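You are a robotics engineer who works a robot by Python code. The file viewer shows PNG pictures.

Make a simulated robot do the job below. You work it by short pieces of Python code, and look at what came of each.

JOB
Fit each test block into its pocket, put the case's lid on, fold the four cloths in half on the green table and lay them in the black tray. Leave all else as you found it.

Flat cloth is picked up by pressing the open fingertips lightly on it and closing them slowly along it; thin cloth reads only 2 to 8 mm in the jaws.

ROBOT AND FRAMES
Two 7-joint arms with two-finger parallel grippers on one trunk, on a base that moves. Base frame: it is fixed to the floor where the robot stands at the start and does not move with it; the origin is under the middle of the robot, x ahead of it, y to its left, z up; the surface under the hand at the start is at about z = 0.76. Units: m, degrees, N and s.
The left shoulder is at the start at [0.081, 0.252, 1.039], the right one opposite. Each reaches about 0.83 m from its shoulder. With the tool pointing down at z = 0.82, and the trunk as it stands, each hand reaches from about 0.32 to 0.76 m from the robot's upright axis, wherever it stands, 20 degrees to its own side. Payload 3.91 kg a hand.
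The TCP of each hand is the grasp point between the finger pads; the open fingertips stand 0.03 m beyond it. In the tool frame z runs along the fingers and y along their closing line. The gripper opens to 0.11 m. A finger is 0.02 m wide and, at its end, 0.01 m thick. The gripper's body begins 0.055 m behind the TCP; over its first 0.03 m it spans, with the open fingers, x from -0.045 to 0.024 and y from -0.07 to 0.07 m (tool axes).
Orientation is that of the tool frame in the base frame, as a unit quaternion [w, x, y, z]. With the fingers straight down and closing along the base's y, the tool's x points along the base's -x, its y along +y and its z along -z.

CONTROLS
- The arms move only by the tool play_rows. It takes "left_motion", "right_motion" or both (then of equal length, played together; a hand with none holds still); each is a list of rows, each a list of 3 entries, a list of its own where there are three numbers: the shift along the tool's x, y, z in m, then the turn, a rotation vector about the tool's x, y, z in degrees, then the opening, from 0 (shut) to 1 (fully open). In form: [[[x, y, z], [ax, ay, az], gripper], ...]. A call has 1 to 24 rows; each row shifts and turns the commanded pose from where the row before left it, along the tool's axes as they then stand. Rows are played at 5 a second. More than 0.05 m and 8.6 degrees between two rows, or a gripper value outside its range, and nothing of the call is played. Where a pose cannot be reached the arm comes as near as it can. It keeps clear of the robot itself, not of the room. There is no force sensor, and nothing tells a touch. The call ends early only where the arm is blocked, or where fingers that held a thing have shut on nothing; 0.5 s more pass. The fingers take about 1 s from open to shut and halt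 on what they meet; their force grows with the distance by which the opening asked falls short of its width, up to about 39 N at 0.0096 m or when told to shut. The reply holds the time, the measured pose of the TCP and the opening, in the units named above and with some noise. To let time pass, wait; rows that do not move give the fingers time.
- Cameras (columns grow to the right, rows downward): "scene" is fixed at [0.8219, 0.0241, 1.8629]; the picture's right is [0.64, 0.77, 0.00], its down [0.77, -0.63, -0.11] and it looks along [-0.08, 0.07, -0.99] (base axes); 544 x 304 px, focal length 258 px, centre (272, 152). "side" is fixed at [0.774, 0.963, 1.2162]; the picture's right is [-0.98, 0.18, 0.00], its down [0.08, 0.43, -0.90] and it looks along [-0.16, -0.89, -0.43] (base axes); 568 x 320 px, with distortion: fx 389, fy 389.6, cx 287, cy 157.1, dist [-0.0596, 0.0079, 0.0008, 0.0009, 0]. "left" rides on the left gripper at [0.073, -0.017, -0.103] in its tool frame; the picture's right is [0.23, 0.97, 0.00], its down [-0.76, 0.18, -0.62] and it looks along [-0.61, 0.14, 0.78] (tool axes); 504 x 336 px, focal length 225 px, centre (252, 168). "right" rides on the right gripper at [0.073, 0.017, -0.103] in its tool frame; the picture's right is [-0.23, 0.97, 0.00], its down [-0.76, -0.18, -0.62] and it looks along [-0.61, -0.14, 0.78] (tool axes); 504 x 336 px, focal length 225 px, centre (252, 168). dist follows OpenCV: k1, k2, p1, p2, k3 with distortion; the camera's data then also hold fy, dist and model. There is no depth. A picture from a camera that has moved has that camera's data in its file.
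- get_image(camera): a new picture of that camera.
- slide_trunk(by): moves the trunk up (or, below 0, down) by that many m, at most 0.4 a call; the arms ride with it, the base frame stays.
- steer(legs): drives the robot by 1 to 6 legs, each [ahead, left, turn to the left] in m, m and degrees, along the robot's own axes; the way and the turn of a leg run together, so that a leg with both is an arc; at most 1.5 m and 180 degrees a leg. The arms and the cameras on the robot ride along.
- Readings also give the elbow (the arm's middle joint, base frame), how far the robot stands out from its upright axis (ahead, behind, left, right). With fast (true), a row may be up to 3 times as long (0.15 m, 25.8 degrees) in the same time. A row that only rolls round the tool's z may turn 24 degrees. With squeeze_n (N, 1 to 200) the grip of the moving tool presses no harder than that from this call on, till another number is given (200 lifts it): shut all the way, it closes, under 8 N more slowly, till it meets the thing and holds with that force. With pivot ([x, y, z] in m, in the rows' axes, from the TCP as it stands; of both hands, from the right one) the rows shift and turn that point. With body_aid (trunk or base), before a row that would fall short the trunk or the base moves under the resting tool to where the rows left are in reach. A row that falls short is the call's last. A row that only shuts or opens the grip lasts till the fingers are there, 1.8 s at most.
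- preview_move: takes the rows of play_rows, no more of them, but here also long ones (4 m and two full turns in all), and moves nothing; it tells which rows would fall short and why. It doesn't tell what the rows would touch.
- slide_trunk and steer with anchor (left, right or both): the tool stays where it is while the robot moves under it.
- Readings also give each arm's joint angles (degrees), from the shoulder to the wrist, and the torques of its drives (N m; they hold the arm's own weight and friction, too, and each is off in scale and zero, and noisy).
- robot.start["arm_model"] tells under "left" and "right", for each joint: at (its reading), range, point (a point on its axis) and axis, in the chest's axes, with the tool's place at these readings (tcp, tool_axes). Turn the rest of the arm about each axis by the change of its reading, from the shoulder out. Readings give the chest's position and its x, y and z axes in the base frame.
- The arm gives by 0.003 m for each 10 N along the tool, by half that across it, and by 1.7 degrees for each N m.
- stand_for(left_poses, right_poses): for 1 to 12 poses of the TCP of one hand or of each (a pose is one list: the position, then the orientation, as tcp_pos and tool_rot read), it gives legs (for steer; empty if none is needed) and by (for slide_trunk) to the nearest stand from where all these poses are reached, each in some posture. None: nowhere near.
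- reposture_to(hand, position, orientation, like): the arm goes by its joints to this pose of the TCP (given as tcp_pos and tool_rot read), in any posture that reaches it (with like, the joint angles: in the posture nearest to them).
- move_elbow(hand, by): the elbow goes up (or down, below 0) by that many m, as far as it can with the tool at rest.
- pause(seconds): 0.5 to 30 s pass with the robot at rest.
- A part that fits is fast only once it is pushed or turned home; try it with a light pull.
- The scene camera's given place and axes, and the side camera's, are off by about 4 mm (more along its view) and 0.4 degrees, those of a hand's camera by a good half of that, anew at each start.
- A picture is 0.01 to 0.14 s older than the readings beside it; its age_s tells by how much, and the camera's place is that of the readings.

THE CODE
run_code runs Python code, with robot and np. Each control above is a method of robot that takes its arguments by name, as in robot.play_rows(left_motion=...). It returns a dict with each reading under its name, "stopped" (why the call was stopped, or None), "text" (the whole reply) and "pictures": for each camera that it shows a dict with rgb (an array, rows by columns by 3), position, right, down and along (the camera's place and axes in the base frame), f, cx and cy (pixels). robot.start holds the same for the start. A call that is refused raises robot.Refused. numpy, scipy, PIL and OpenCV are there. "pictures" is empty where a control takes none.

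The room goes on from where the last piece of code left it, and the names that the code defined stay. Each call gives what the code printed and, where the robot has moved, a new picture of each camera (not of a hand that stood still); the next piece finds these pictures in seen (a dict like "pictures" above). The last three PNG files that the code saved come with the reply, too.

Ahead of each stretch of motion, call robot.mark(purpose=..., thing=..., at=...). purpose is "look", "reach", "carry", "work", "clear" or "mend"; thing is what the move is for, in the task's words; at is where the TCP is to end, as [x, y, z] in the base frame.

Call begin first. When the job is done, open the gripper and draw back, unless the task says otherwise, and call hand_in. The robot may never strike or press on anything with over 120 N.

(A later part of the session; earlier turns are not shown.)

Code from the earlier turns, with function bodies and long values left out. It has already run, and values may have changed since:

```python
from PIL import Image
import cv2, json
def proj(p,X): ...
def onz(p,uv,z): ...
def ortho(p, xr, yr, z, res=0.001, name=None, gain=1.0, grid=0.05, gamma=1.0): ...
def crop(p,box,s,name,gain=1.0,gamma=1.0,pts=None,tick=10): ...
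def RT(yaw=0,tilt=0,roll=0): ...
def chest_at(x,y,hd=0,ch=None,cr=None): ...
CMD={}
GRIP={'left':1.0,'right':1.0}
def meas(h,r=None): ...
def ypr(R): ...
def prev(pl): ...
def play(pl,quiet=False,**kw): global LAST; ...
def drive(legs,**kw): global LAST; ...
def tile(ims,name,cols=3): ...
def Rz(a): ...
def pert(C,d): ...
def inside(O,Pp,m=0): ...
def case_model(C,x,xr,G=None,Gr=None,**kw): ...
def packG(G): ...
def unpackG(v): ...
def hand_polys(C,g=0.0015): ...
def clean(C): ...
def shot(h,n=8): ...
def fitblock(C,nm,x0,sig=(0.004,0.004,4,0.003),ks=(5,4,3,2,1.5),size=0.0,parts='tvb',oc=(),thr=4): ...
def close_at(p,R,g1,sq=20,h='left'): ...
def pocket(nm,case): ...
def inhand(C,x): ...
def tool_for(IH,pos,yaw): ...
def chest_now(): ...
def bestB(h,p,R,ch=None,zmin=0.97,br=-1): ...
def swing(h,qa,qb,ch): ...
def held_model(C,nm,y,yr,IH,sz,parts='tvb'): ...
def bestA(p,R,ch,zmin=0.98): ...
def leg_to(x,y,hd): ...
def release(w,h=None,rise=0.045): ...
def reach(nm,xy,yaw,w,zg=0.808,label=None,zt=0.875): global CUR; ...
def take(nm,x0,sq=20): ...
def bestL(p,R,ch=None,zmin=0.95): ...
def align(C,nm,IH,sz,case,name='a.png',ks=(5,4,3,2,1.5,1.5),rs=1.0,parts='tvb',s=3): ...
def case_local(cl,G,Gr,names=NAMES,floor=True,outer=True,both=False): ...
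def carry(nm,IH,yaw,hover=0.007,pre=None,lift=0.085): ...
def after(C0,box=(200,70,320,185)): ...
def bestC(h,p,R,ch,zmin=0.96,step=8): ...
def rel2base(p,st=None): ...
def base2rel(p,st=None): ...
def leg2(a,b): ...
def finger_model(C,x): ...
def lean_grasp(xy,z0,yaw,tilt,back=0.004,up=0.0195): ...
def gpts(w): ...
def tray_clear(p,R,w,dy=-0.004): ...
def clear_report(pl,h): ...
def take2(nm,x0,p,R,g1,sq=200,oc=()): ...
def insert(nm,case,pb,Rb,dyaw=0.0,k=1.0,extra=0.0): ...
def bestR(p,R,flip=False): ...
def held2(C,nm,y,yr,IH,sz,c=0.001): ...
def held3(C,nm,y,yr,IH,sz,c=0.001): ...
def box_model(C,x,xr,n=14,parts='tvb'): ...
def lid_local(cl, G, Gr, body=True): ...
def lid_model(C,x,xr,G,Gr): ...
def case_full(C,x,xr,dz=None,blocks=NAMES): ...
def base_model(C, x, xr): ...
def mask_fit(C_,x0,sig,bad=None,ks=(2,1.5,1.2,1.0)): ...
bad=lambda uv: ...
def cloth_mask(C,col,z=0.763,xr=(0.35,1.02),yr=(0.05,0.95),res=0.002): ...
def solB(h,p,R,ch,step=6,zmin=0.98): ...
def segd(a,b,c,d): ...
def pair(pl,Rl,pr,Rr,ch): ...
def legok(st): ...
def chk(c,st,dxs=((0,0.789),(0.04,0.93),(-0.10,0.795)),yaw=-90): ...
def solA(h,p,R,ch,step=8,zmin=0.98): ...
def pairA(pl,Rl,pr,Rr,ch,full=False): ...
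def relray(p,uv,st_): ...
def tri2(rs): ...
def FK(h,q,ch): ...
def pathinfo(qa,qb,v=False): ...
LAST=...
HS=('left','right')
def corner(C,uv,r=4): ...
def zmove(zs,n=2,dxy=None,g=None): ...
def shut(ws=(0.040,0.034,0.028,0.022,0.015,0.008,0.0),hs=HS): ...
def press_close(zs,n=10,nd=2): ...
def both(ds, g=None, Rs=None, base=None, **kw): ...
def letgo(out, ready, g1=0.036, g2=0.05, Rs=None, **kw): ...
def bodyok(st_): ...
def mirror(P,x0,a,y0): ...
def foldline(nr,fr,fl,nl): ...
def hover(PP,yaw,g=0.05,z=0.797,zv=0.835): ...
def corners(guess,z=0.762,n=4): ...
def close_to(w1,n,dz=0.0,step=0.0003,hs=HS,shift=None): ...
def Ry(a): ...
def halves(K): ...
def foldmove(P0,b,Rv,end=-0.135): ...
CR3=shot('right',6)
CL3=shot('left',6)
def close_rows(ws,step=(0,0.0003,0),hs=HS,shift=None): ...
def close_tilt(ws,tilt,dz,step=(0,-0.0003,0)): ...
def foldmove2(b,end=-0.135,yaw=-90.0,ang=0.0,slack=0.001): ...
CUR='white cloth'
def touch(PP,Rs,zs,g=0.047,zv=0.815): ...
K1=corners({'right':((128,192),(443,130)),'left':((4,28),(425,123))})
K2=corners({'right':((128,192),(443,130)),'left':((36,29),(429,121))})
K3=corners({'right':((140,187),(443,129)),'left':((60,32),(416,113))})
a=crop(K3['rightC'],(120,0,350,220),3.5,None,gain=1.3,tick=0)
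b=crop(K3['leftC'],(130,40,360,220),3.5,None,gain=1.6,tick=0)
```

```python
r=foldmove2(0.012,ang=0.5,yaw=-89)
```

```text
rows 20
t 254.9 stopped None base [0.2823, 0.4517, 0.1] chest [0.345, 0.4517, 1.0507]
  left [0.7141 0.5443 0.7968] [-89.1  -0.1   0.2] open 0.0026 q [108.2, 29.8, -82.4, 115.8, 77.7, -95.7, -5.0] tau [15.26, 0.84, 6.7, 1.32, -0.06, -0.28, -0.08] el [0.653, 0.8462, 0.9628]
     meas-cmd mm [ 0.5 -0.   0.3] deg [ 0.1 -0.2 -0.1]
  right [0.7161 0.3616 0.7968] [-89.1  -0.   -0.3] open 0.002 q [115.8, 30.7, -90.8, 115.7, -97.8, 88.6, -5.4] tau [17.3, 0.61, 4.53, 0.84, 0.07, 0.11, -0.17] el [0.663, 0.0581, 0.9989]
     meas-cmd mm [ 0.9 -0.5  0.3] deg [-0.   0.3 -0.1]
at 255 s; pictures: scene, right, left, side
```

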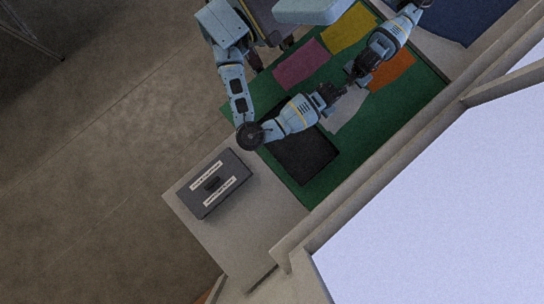

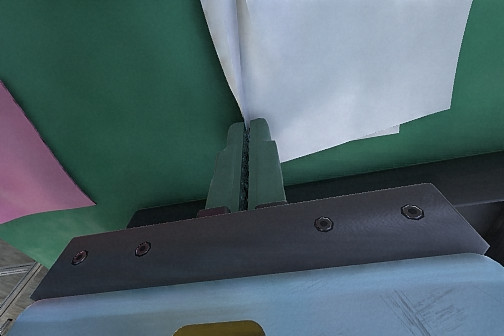

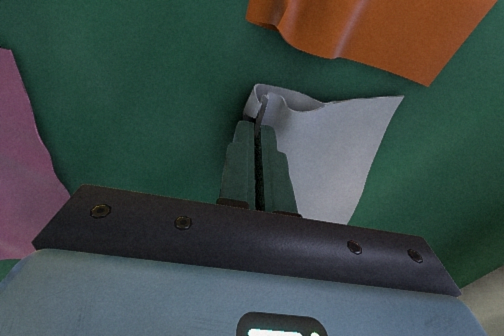

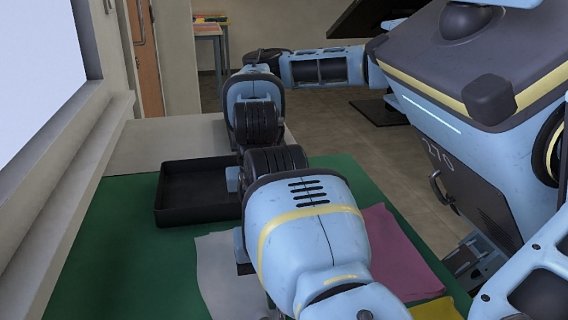

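```python
def look2(xr,yl,yr,z=0.764,res=0.0003,gl=1.6,gr=1.2):
    global CR3,CL3
    CR3=shot('right',6); CL3=shot('left',6)
    a=ortho(CR3,xr,yr,z,res,None,grid=0.02,gain=gr);b=ortho(CL3,xr,yl,z,res,None,grid=0.02,gain=gl); tile([b,a],'c.png',2)
look2((0.67,0.87),(0.46,0.62),(0.30,0.44))
a=crop(CR3,(180,0,480,180),2.6,None,gain=1.1,tick=0); b=crop(CL3,(220,60,420,200),4,None,gain=1.7,tick=0); tile([b,a],'a.png',2)
```

```text
at 255 s; pictures: c.png, a.png
```

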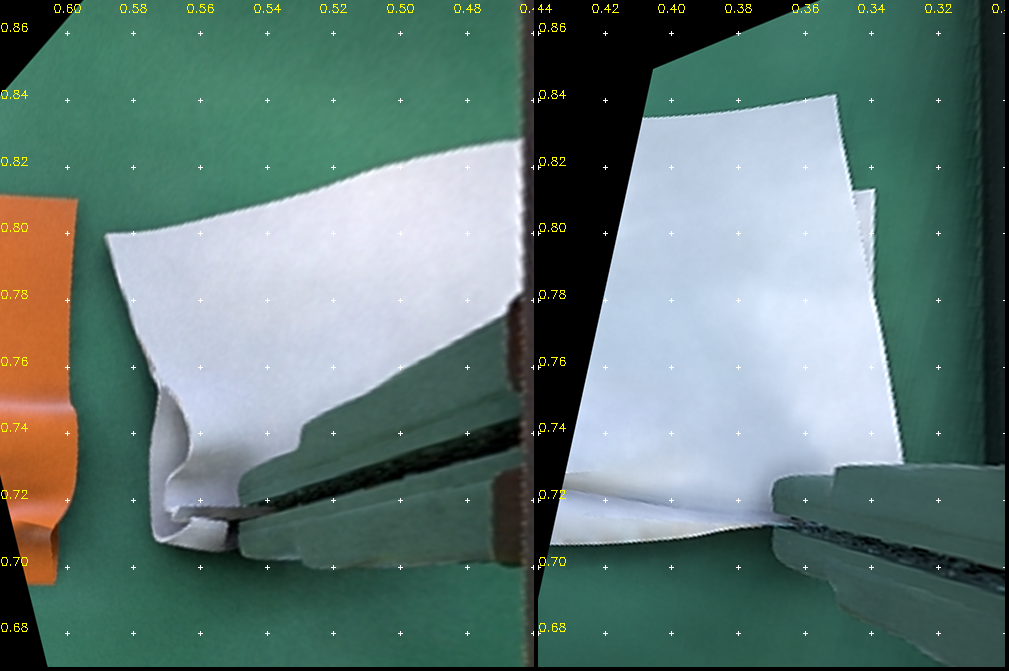

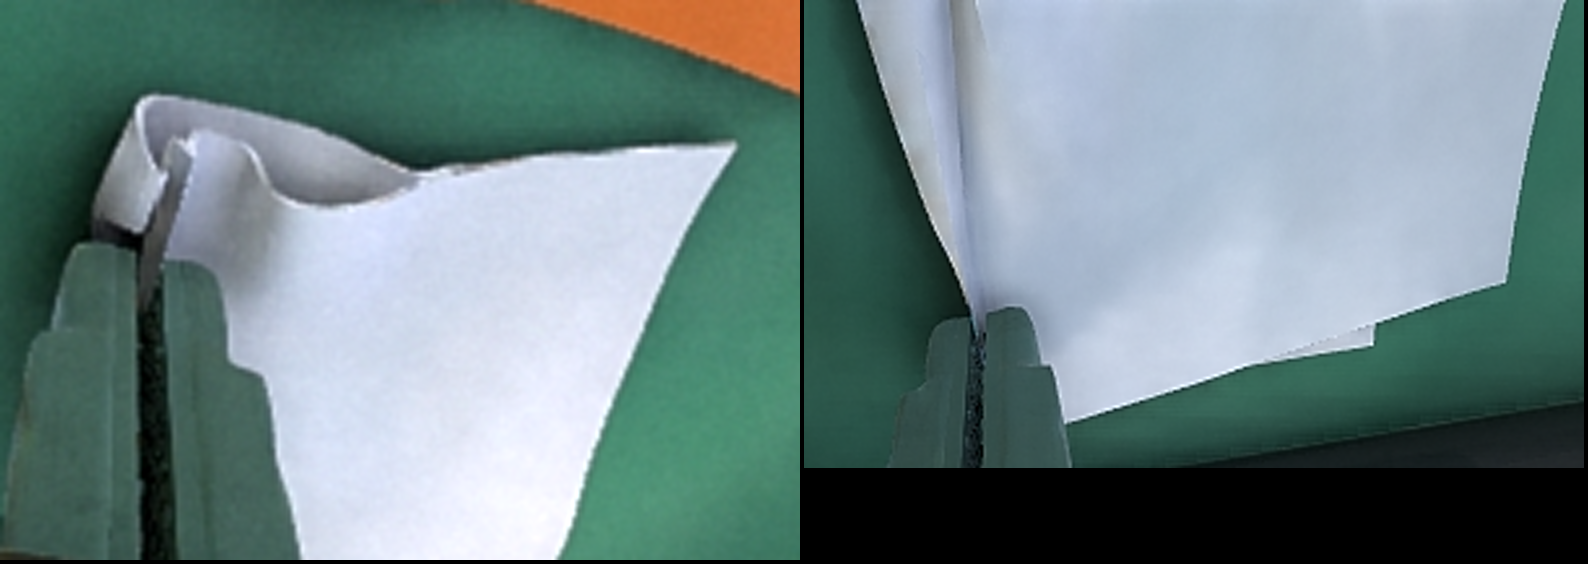

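```python
pl={}
for h in HS:
    p,R=CMD[h]; o=np.array([-1.,0,0]); g=0.046/0.11
    pl[h]=[(p+o*0.001,R,0.018/0.11),(p+o*0.004,R,0.036/0.11),(p+o*0.009+[0,0,0.002],R,g),(p+o*0.015+[0,0,0.010],R,g),(p+o*0.016+[0,0,0.026],R,g),(p+o*0.014+[0,0,0.036],R,g)]
robot.mark(purpose='clear',thing=CUR,at=pl['right'][-1][0].tolist())
r=play(pl)
look2((0.67,0.87),(0.46,0.62),(0.30,0.44))
```

```text
rows 6
t 256.9 stopped None base [0.2823, 0.4517, 0.1] chest [0.3451, 0.4518, 1.0501]
  left [0.6999 0.5448 0.8333] [-89.1   0.    0.2] open 0.0456 q [111.7, 30.2, -80.0, 119.5, 82.7, -98.5, -1.6] tau [15.01, 0.48, 7.33, 0.66, 0.04, -0.04, -0.03] el [0.6559, 0.848, 0.982]
     meas-cmd mm [0.3 0.5 0.8] deg [ 0.  -0.2 -0.1]
  right [0.7011 0.3618 0.8323] [-89.1  -0.1  -0.2] open 0.046 q [119.6, 31.2, -88.7, 119.4, -93.1, 90.9, -2.4] tau [17.47, -0.82, 4.78, -0.22, 0.0, 0.01, -0.04] el [0.664, 0.055, 1.019]
     meas-cmd mm [-0.1 -0.3 -0.2] deg [ 0.1  0.2 -0.1]
at 257 s; pictures: scene, right, left, side, c.png
```

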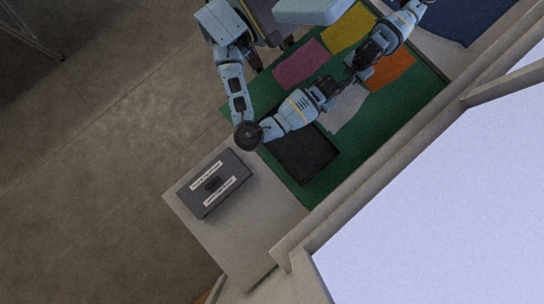

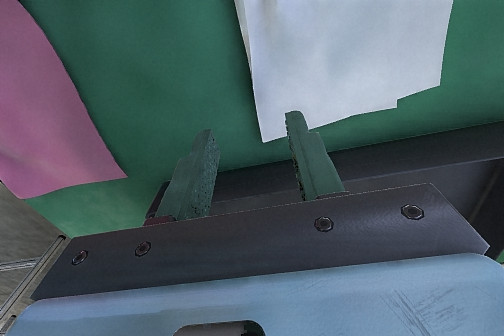

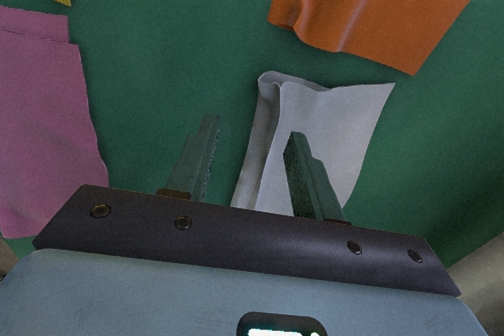

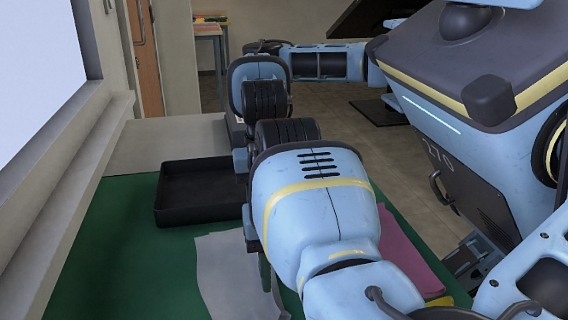

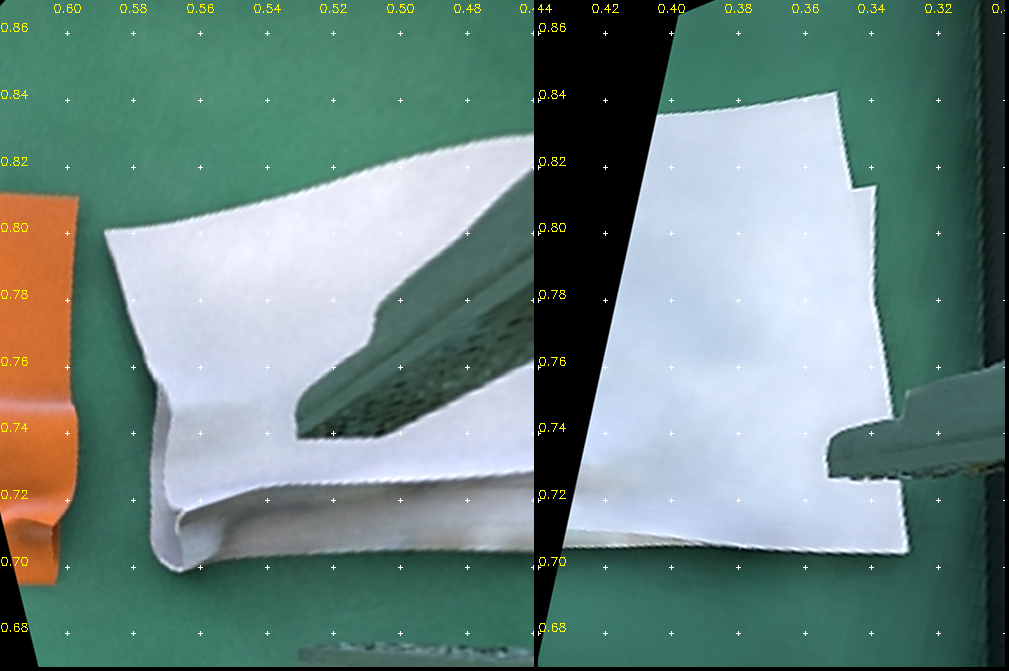

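```python
a=crop(CR3,(200,0,470,160),3,None,gain=1.0,tick=0,gamma=1.5); b=crop(CL3,(220,55,410,215),4.2,None,gain=1.8,tick=0); tile([b,a],'a.png',2)
S=shot('scene',8); ortho(S,(0.40,0.95),(0.25,0.90),0.764,0.0006,'b.png',gain=1.5)
```

```text
at 257 s; pictures: a.png, b.png
```

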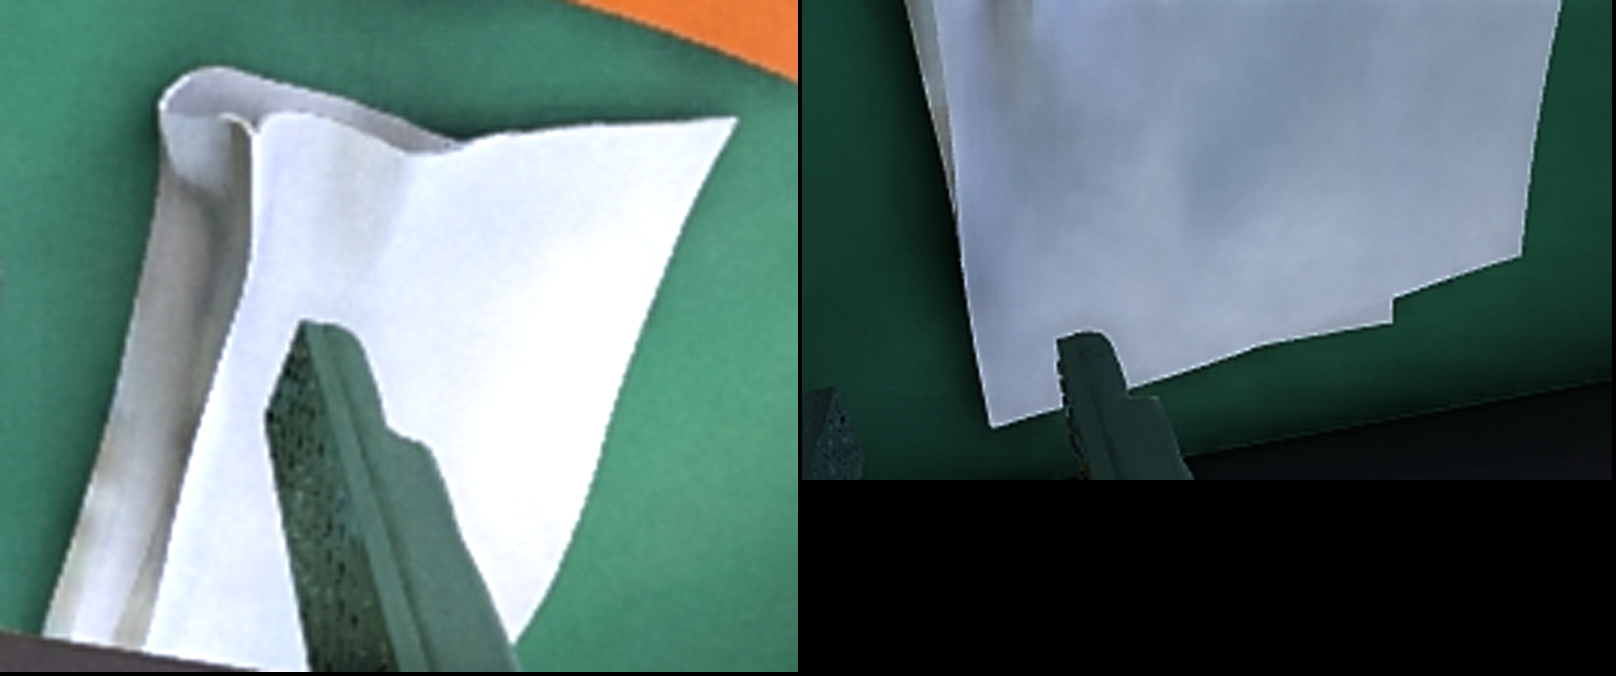

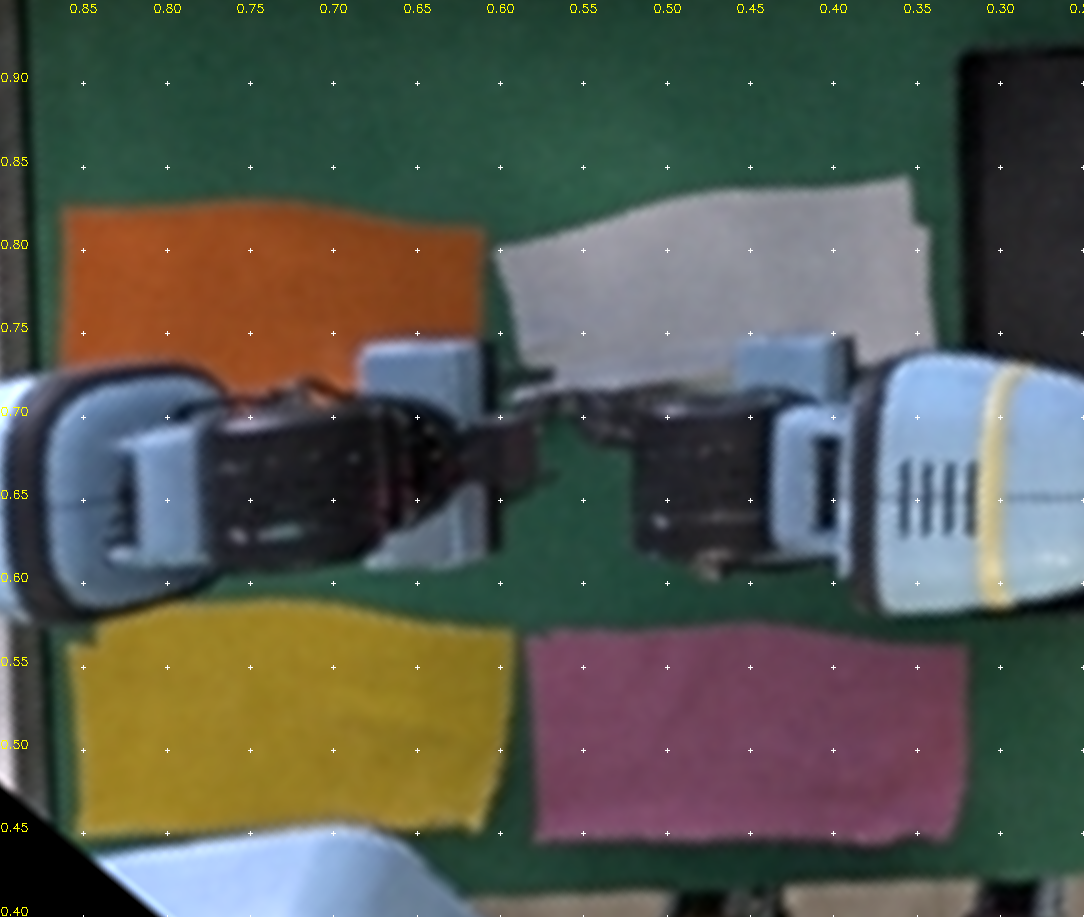

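```python
robot.mark(purpose='reach',thing=CUR,at=[0.7175,0.3616,0.79])
Rv=RT(-89.5); yl,yr=0.543,0.3616
gl,gr=0.018/0.11,0.029/0.11
pl={'left':[(np.array([0.698,yl,0.826]),Rv,0.030/0.11),(np.array([0.697,yl,0.813]),Rv,gl),(np.array([0.697,yl,0.802]),Rv,gl),(np.array([0.701,yl,0.798]),Rv,gl),(np.array([0.706,yl,0.7955]),Rv,gl),(np.array([0.706,yl,0.7905]),Rv,gl)],
    'right':[(np.array([0.707,yr,0.827]),Rv,0.036/0.11),(np.array([0.714,yr,0.818]),Rv,gr),(np.array([0.7175,yr,0.808]),Rv,gr),(np.array([0.7175,yr,0.800]),Rv,gr),(np.array([0.7175,yr,0.795]),Rv,gr),(np.array([0.7175,yr,0.7905]),Rv,gr)]}
r=play(pl)
def zoom2():
    global CR3,CL3
    CR3=shot('right',4); CL3=shot('left',4)
    a=crop(CR3,(170,20,370,200),4,None,gain=1.1,tick=0); b=crop(CL3,(170,40,370,220),4,None,gain=1.6,tick=0); tile([b,a],'a.png',2)
zoom2()
```

```text
rows 6
t 258.5 stopped None base [0.2823, 0.4517, 0.1] chest [0.3449, 0.4518, 1.0501]
  left [0.7066 0.5429 0.7911] [-89.6   0.    0.2] open 0.0176 q [107.8, 29.9, -83.1, 117.0, 77.1, -95.2, -4.3] tau [15.22, -0.8, 6.75, 1.17, -0.05, 0.04, 0.0] el [0.652, 0.8459, 0.9599]
     meas-cmd mm [ 0.6 -0.1  0.6] deg [ 0.  -0.2 -0.1]
  right [0.7179 0.3615 0.7913] [-89.6  -0.   -0.2] open 0.0292 q [115.6, 30.7, -91.4, 115.1, -98.3, 88.0, -5.4] tau [17.09, -0.67, 4.53, 0.42, -0.14, -0.03, -0.02] el [0.663, 0.0579, 0.9958]
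     meas-cmd mm [ 0.4 -0.1  0.8] deg [-0.   0.2 -0.1]
at 259 s; pictures: scene, right, left, side, a.png
```

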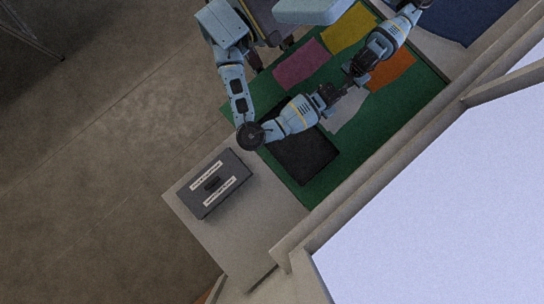

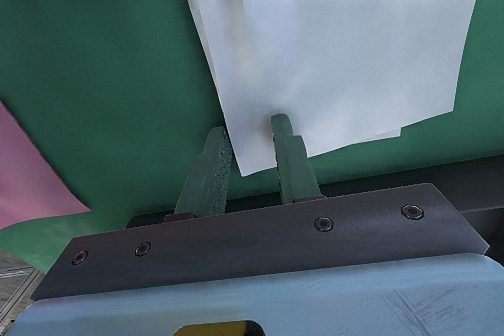

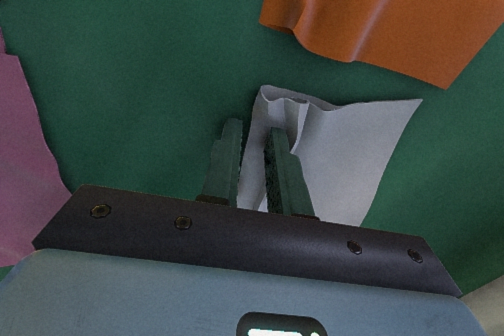

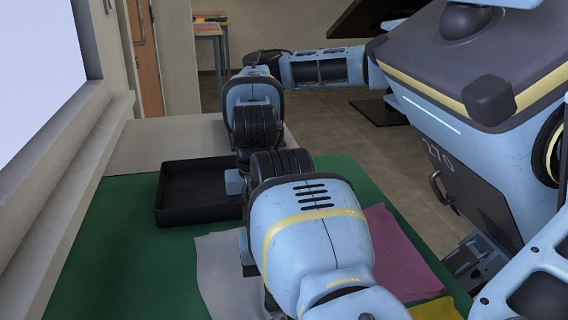

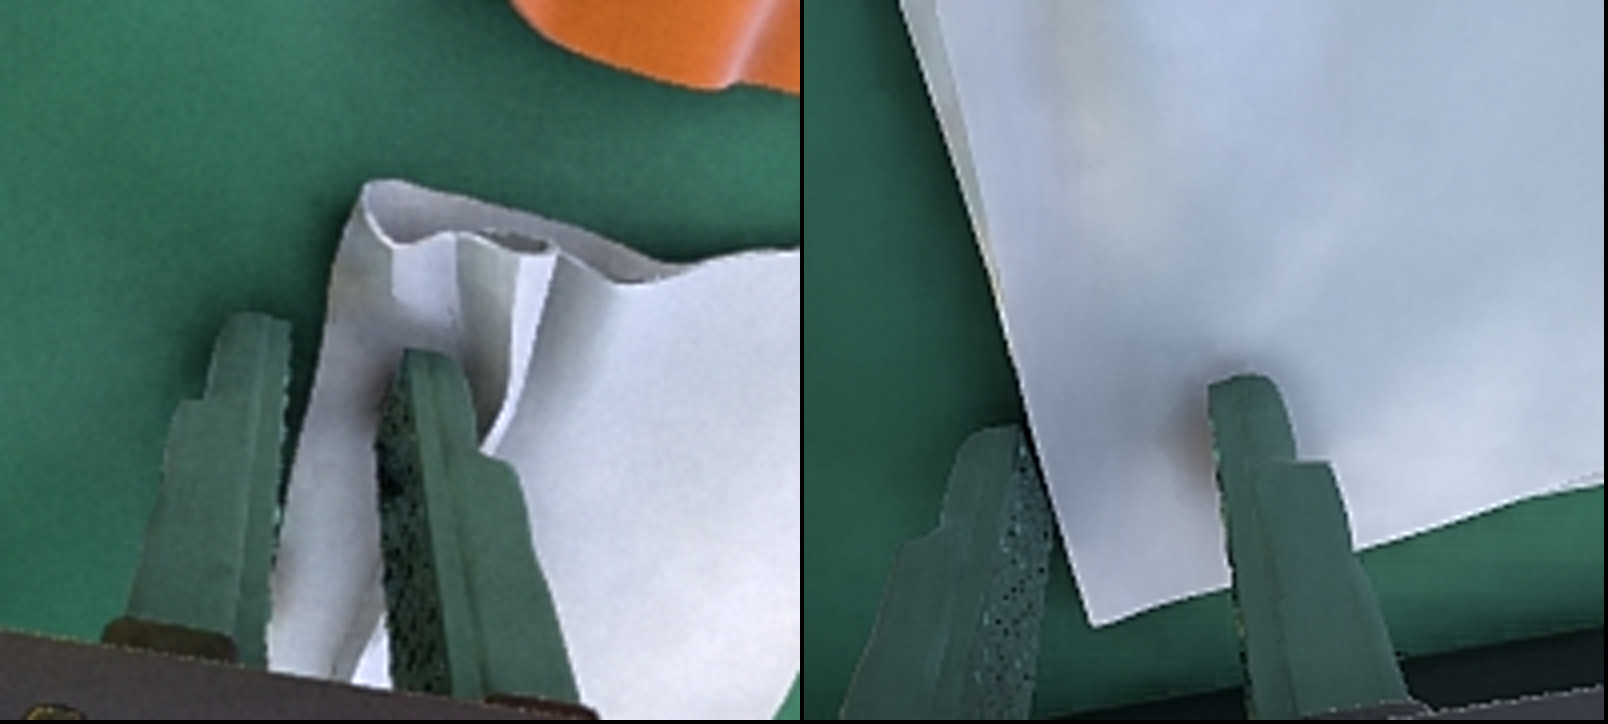

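```python
robot.mark(purpose='work',thing=CUR,at=[0.7175,0.3616,0.789])
pl={'left':[(np.array([x,yl,0.7888]),Rv,w/0.11) for x,w in[(0.706,0.018),(0.7063,0.018),(0.7066,0.018),(0.708,0.014),(0.710,0.008),(0.712,0.0)]],
    'right':[(np.array([0.7175,yr+0.0003*i,0.7888]),Rv,w/0.11) for i,w in enumerate([0.029,0.024,0.019,0.014,0.007,0.0])]}
r=play(pl); zoom2()
```

```text
rows 6
t 260.4 stopped None base [0.2823, 0.4517, 0.1] chest [0.3439, 0.4519, 1.0502]
  left [0.7106 0.5427 0.792 ] [-89.7  -0.   -0.2] open 0.0026 q [107.8, 29.7, -82.8, 115.9, 77.5, -95.2, -5.4] tau [14.37, 0.97, 5.36, -0.35, -0.76, 0.03, -0.11] el [0.652, 0.8451, 0.9601]
     meas-cmd mm [-1.4 -0.3  3.2] deg [-0.   0.2 -0.2]
  right [0.7167 0.3625 0.7905] [-89.8   0.2  -0. ] open 0.0022 q [115.5, 30.4, -91.5, 115.2, -98.7, 88.1, -4.8] tau [15.99, -1.75, 4.28, -0.22, -0.19, -0.31, -0.11] el [0.663, 0.0589, 0.9958]
     meas-cmd mm [-0.8 -0.6  1.7] deg [-0.2 -0.  -0.3]
at 260 s; pictures: scene, right, left, side, a.png
```

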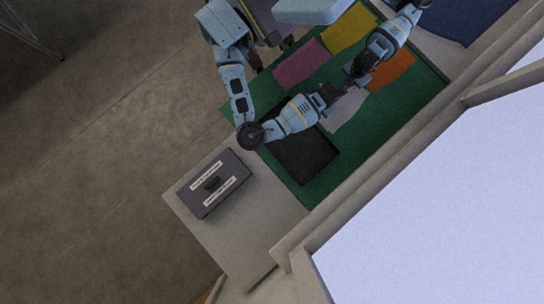

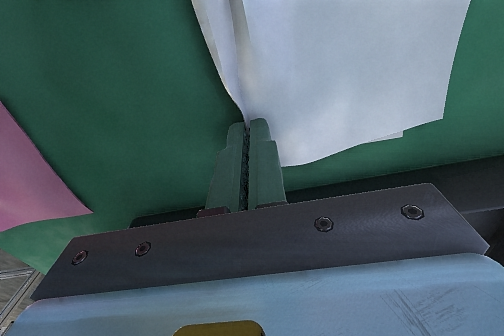

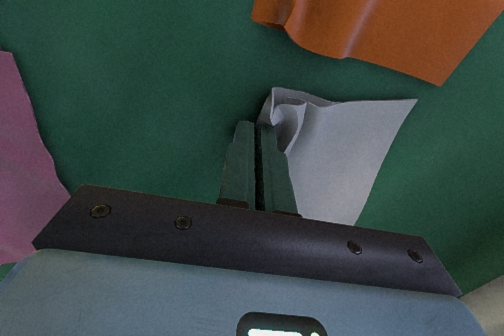

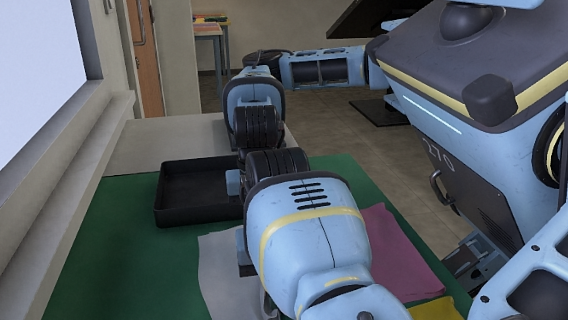

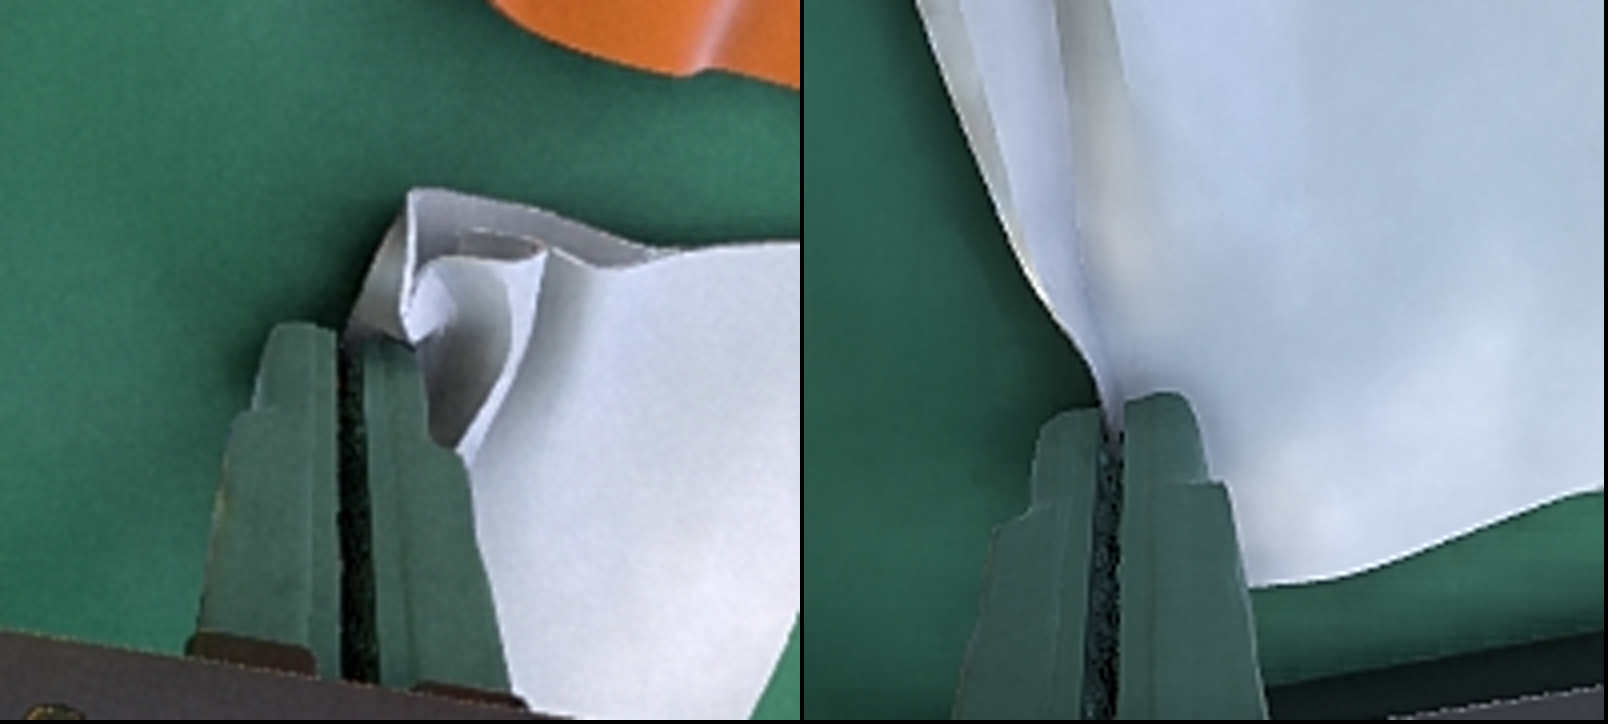

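```python
print([onz(CR3,corner(CR3,u),0.764)[:2].round(4) for u in((442,119),(402,137))])
from scipy.ndimage import gaussian_filter1d as gf
def pose2():
    a,b=CMD['left'][0],CMD['right'][0]; c=(a+b)/2; v=(a-b)[:2]
    return np.r_[c,np.degrees(np.arctan2(-v[0],v[1]))],np.linalg.norm(v)
def rigid(keys,v=0.03,w=7.0,sm=0.012,d1=None,vs=None,start=None):
    k0,d0=pose2()
    if start is not None: k0,d0=start
    d1=d0 if d1 is None else d1
    K=np.array([k0]+[list(k) for k in keys],float); vs=vs or [v]*len(keys)
    seg=[max((np.linalg.norm(b[:3]-a[:3])+0.5*np.radians(abs(b[3]-a[3]))*d0/2)/vv,abs(b[3]-a[3])/w) for a,b,vv in zip(K[:-1],K[1:],vs)]
    T_=np.r_[0,np.cumsum(seg)]; pad=1.5; tt=np.arange(-pad-2,T_[-1]+pad+2,0.02)
    P=np.stack([gf(np.interp(tt,T_,K[:,i]),0.6/0.02,mode='nearest') for i in range(4)],1)
    N=int(np.ceil(T_[-1]+2*0.9)); ts=np.linspace(-0.9,T_[-1]+0.9,N+1)[1:]
    Q=np.stack([np.interp(ts,tt,P[:,i]) for i in range(4)],1); Q[-1]=K[-1]
    pl={h:[] for h in HS}; y0={h:ypr(CMD[h][1])[0] for h in HS}; dz0=(CMD['left'][0][2]-CMD['right'][0][2])/2
    for i,q in enumerate(Q):
        u=np.array([-np.sin(np.radians(q[3])),np.cos(np.radians(q[3])),0]); f=min(1,(i+1)/4); d=d0+(d1-d0)*f
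        for h,s in(('left',1),('right',-1)):
            pl[h].append((q[:3]+s*u*d/2+[0,0,s*dz0*(1-f)],RT(y0[h]+q[3]-k0[3]),GRIP[h]))
    return pl
def tostand(k,stT,st=None):
    st=st or LAST['robot x, y, heading']; p=rel2base(base2rel(np.array(k[:3]),stT),st); return (*p,k[3]-stT[2]+st[2])
TC=np.array([0.756,0.20]); TYAW=1.7
def tk(s,z,dx=0.0):
    a=np.radians(TYAW); return (TC[0]+dx*np.cos(a)-s*np.sin(a),TC[1]+s*np.cos(a)+dx*np.sin(a),z,-90+TYAW)
def chkk(k,d,st_):
    u=np.array([-np.sin(np.radians(k[3])),np.cos(np.radians(k[3])),0]); c=np.array(k[:3]); R=RT(-90+k[3]); ch=chest_at(*st_)
    return pair(c+u*d/2,R,c-u*d/2,R,ch)
for stT in[(0.285,0.43,-30),(0.27,0.43,-30),(0.28,0.45,-30),(0.28,0.45,-35),(0.28,0.40,-28)]:
    print(stT,legok(stT),bodyok(stT),[chkk(k,0.181,stT) for k in(tk(0.07,0.965),tk(0.03,0.89),tk(-0.06,0.80))],chkk(tostand(tk(0.07,0.965),stT),0.181,LAST['robot x, y, heading']))
print(pose2())
```

```text
[array([0.8356, 0.3478]), array([0.8136, 0.3396])]
(0.285, 0.43, -30) True True [(24, 26, np.float64(0.18)), (32, 32, np.float64(0.18)), (28, 38, np.float64(0.176))] (24, 26, np.float64(0.18))
(0.27, 0.43, -30) True True [(23, 26, np.float64(0.178)), (32, 31, np.float64(0.178)), (26, 38, np.float64(0.173))] (23, 26, np.float64(0.178))
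(0.28, 0.45, -30) True True [(24, 26, np.float64(0.179)), (32, 31, np.float64(0.179)), (22, 38, np.float64(0.172))] (24, 26, np.float64(0.179))
(0.28, 0.45, -35) True True [(23, 26, np.float64(0.181)), (32, 31, np.float64(0.181)), (32, 39, np.float64(0.177))] (23, 26, np.float64(0.181))
(0.28, 0.4, -28) True True [(24, 26, np.float64(0.179)), (31, 32, np.float64(0.179)), (30, 38, np.float64(0.177))] (24, 26, np.float64(0.179))
(array([0.7147, 0.4531, 0.7888, 1.7511]), np.float64(0.17998405484931165))
at 260 s; pictures: none, as the robot has not moved
```

```python
stT=(0.281,0.45,-34)
k0,d0=pose2(); kT=tostand(tk(0.07,0.965),stT); print(kT)
pl=rigid([(k0[0]+0.012,k0[1],0.83,k0[3]),(k0[0]+0.05,k0[1]+0.005,0.915,k0[3]-3),kT],vs=[0.016,0.022,0.03],d1=0.179)
print(prev(pl),len(pl['left']))
robot.mark(purpose='carry',thing=CUR,at=[0.667,0.14,0.80])
r=play(pl)
```

```text
(np.float64(0.7748413703373902), np.float64(0.5677629060911691), np.float64(0.965), -54.199999999999996)
every row is in reach 17
rows 17
t 264.3 stopped None base [0.2823, 0.4517, 0.1] chest [0.3448, 0.4519, 1.0511]
  left [0.8482 0.6207 0.9656] [-145.4    0.1    0.4] open 0.0016 q [129.0, 30.8, -78.1, 86.4, 94.0, -104.5, -89.3] tau [19.38, 0.01, 7.69, 0.0, -0.02, 0.01, -0.08] el [0.658, 0.8509, 1.075]
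     meas-cmd mm [0.8 0.6 0.6] deg [-0.4 -0.1  0. ]
  right [0.7027 0.5148 0.9654] [-145.4   -0.3   -0. ] open 0.0022 q [135.2, 4.0, -82.6, 95.2, -77.8, 96.9, 58.5] tau [17.37, 2.64, 4.53, -2.02, -0.13, -0.06, 0.03] el [0.69, 0.209, 1.111]
     meas-cmd mm [ 0.4 -0.6  0.4] deg [ 0.2 -0.2  0. ]
at 264 s; pictures: scene, right, left, side
```

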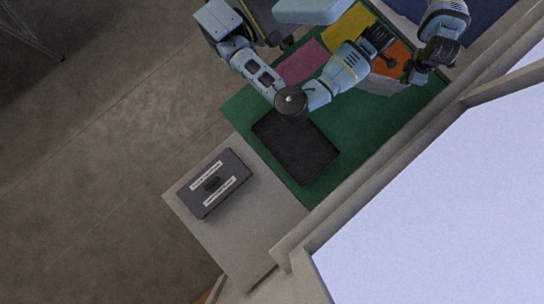

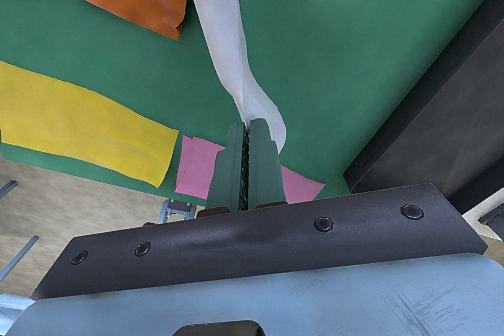

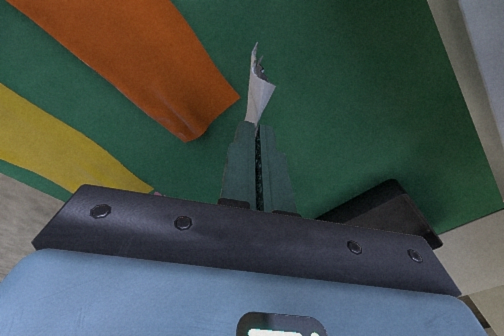

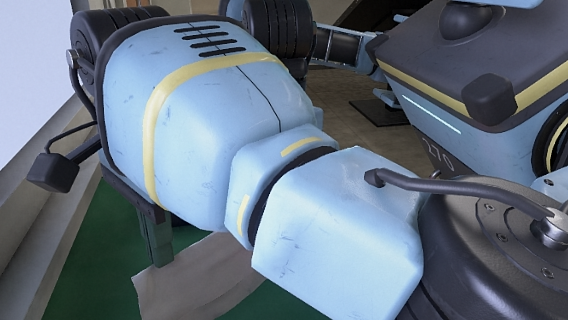

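```python
CR3=shot('right',4); CL3=shot('left',4); D1=shot('side',4); S=shot('scene',6)
a=crop(CR3,(180,0,320,160),5,None,gain=1.1); b=crop(CL3,(200,20,320,160),6,None,gain=1.7); tile([b,a],'a.png',2)
crop(D1,(110,200,300,320),6,'b.png',gain=1.8)
crop(S,(340,30,440,120),9,'c.png',gain=1.6)
```

```text
at 270 s; pictures: a.png, b.png, c.png
```

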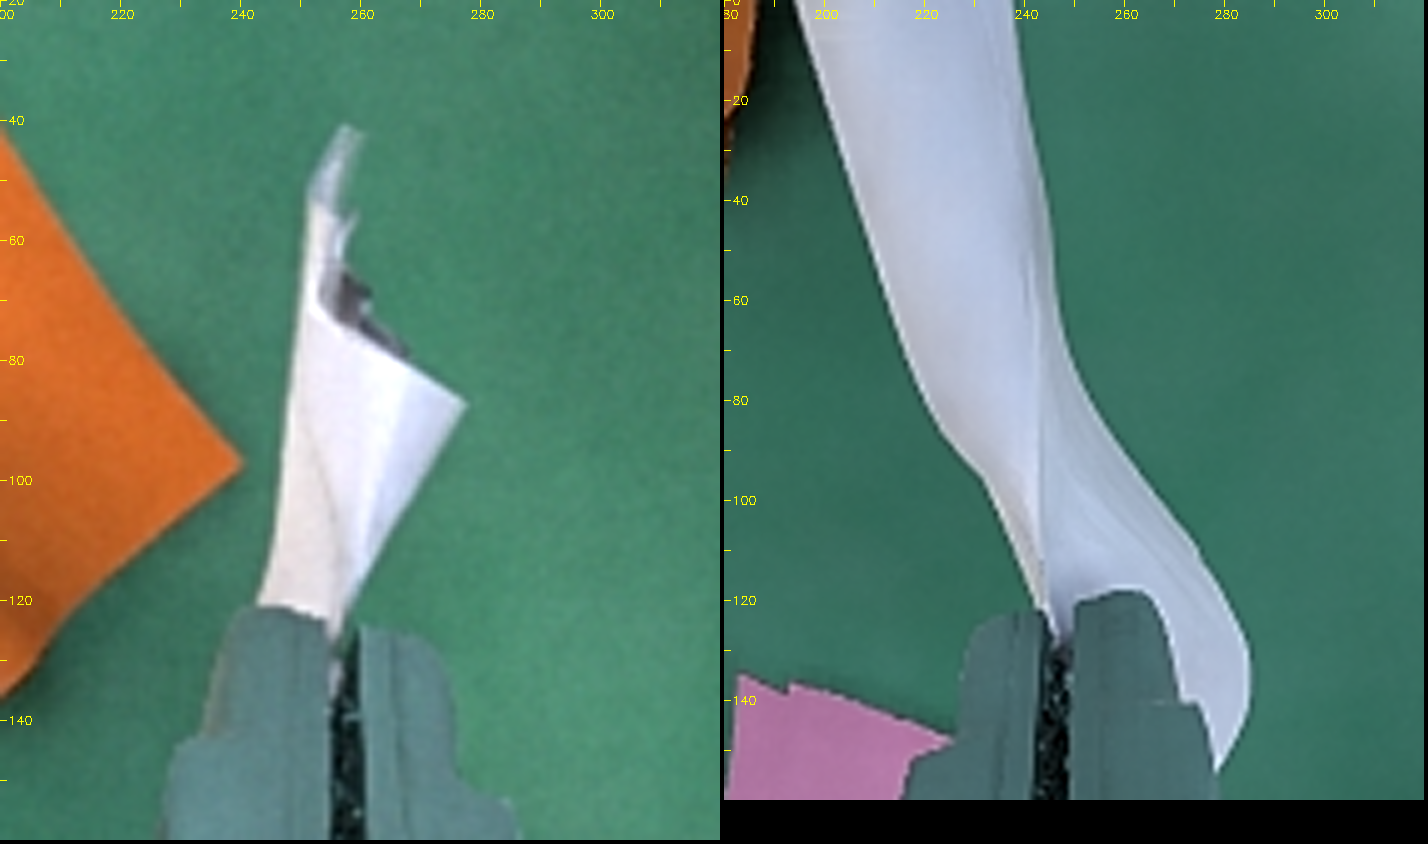

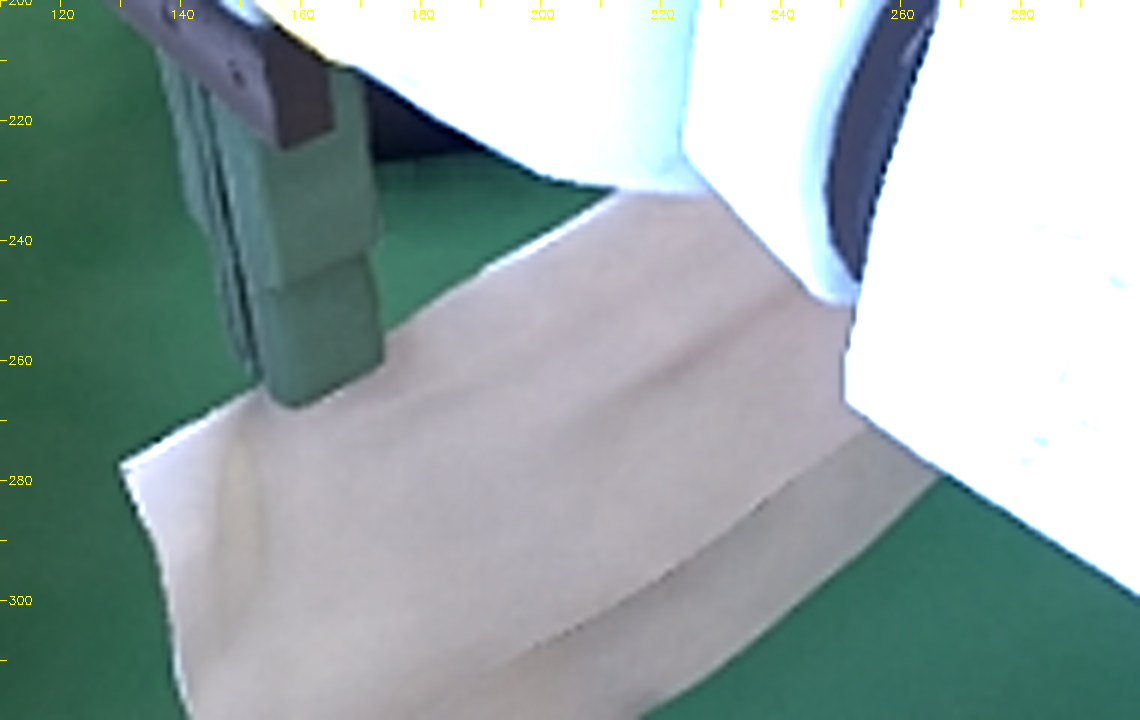

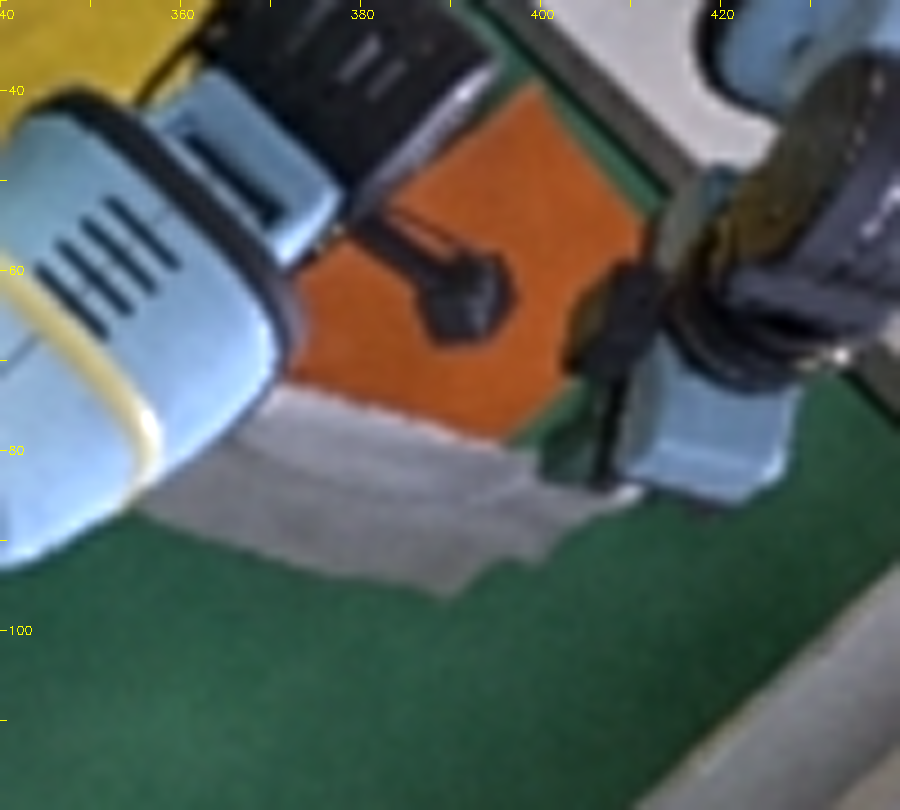

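```python
def face(C,name,res=0.0004,gain=1.5,off=0.0,zr=(0.76,0.97),sr=(-0.17,0.17)):
    a,b=meas('left')[0],meas('right')[0]; c=(a+b)/2; u=(a-b); u[2]=0; u/=np.linalg.norm(u); n=np.array([u[1],-u[0],0])
    ss=np.arange(sr[1],sr[0],-res); zs=np.arange(zr[1],zr[0],-res); Z,Sg=np.meshgrid(zs,ss,indexing='ij')
    X=np.stack([c[0]+u[0]*Sg+n[0]*off,c[1]+u[1]*Sg+n[1]*off,Z],-1); uv=proj(C,X)-0.5
    im=cv2.remap(np.asarray(C['rgb'],np.float32),uv[...,0].astype(np.float32),uv[...,1].astype(np.float32),cv2.INTER_CUBIC); im=np.clip(im*gain,0,255).astype(np.uint8).copy()
    for z in np.arange(0.76,0.98,0.02):
        r_=int((zr[1]-z)/res); cv2.putText(im,'%.2f'%z,(0,r_),0,0.4,(255,255,0),1)
        for s in np.arange(-0.16,0.17,0.02): cv2.drawMarker(im,(int((sr[1]-s)/res),r_),(255,255,0),cv2.MARKER_CROSS,5,1)
    for s in np.arange(-0.16,0.17,0.04): cv2.putText(im,'%.2f'%s,(int((sr[1]-s)/res)-15,12),0,0.4,(255,255,0),1)
    if name: Image.fromarray(im).save(name)
    return im
face(D1,'b.png')
r=drive([leg_to(*stT)])
D2=shot('side',3); face(D2,'c.png')
```

```text
t 275.8 stopped None base [0.2772, 0.4487, -33.9] chest [0.3328, 0.414, 1.0511]
  left [0.8438 0.2711 0.9654] [-179.5    0.1    0.5] open 0.0016 q [129.0, 30.8, -78.1, 86.4, 94.0, -104.5, -89.2] tau [19.27, -0.53, 7.64, -0.38, 0.04, -0.13, -0.1] el [0.8159, 0.5689, 1.0749]
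     meas-cmd mm [0. 0. 0.] deg [0. 0. 0.]
  right [0.6644 0.2649 0.9651] [-179.5   -0.2    0. ] open 0.0022 q [135.2, 3.9, -82.5, 95.1, -77.8, 96.9, 58.4] tau [17.88, 2.13, 4.91, -1.9, -0.06, -0.03, 0.01] el [0.4821, 0.0201, 1.1111]
     meas-cmd mm [0. 0. 0.] deg [0. 0. 0.]
at 276 s; pictures: scene, right, left, side, b.png, c.png
```

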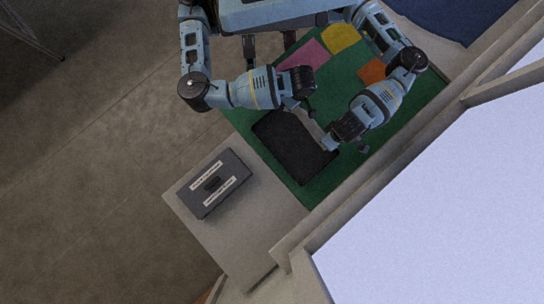

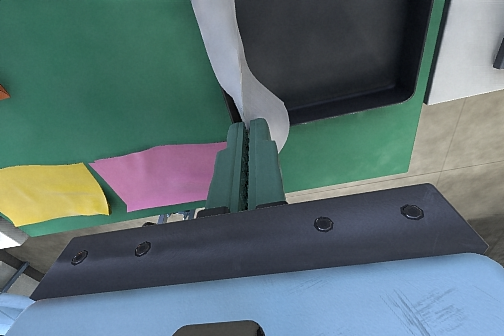

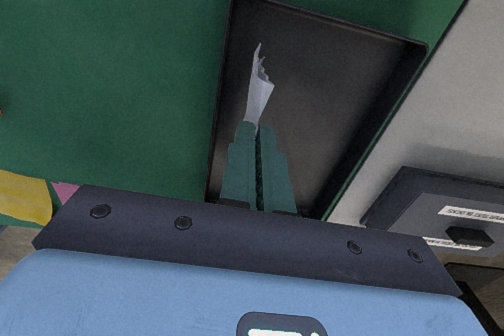

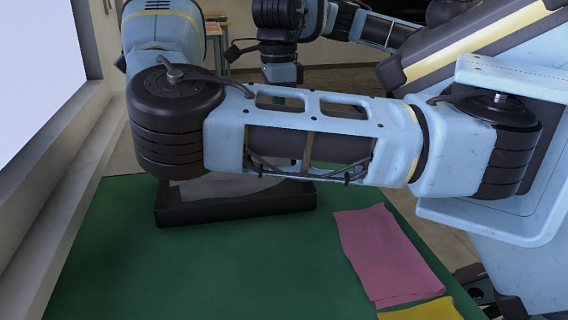

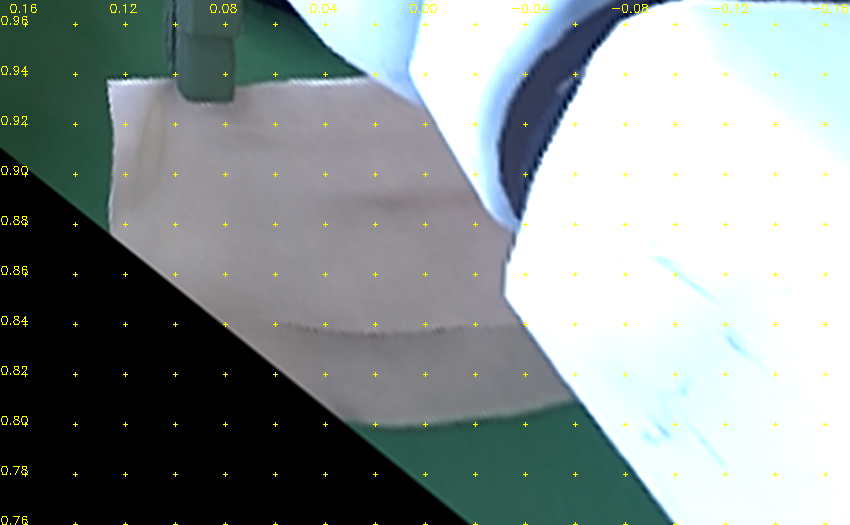

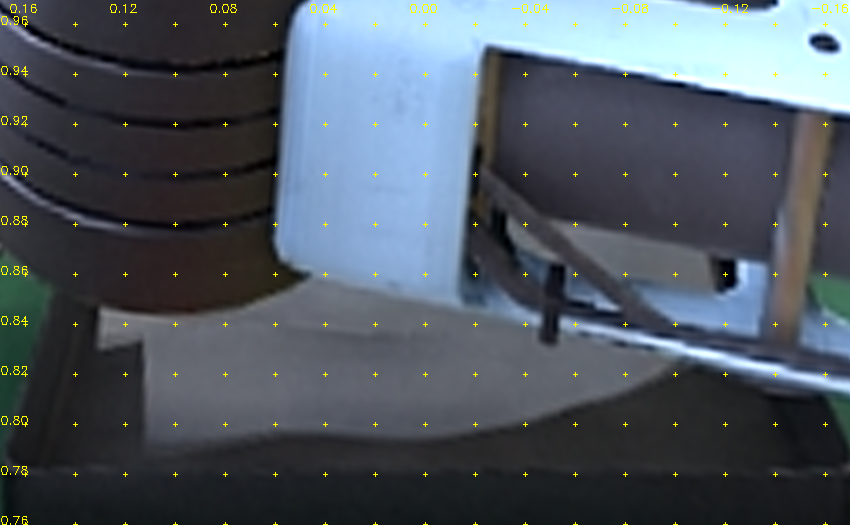

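```python
CR3=shot('right',3); CL3=shot('left',3)
a=ortho(CR3,(0.56,0.96),(0.05,0.35),0.807,0.0006,None,grid=0.02,gain=1.6);b=ortho(CL3,(0.56,0.96),(0.05,0.35),0.807,0.0006,None,grid=0.02,gain=1.8); tile([b,a],'c.png',2)
```

```text
at 280 s; pictures: c.png
```

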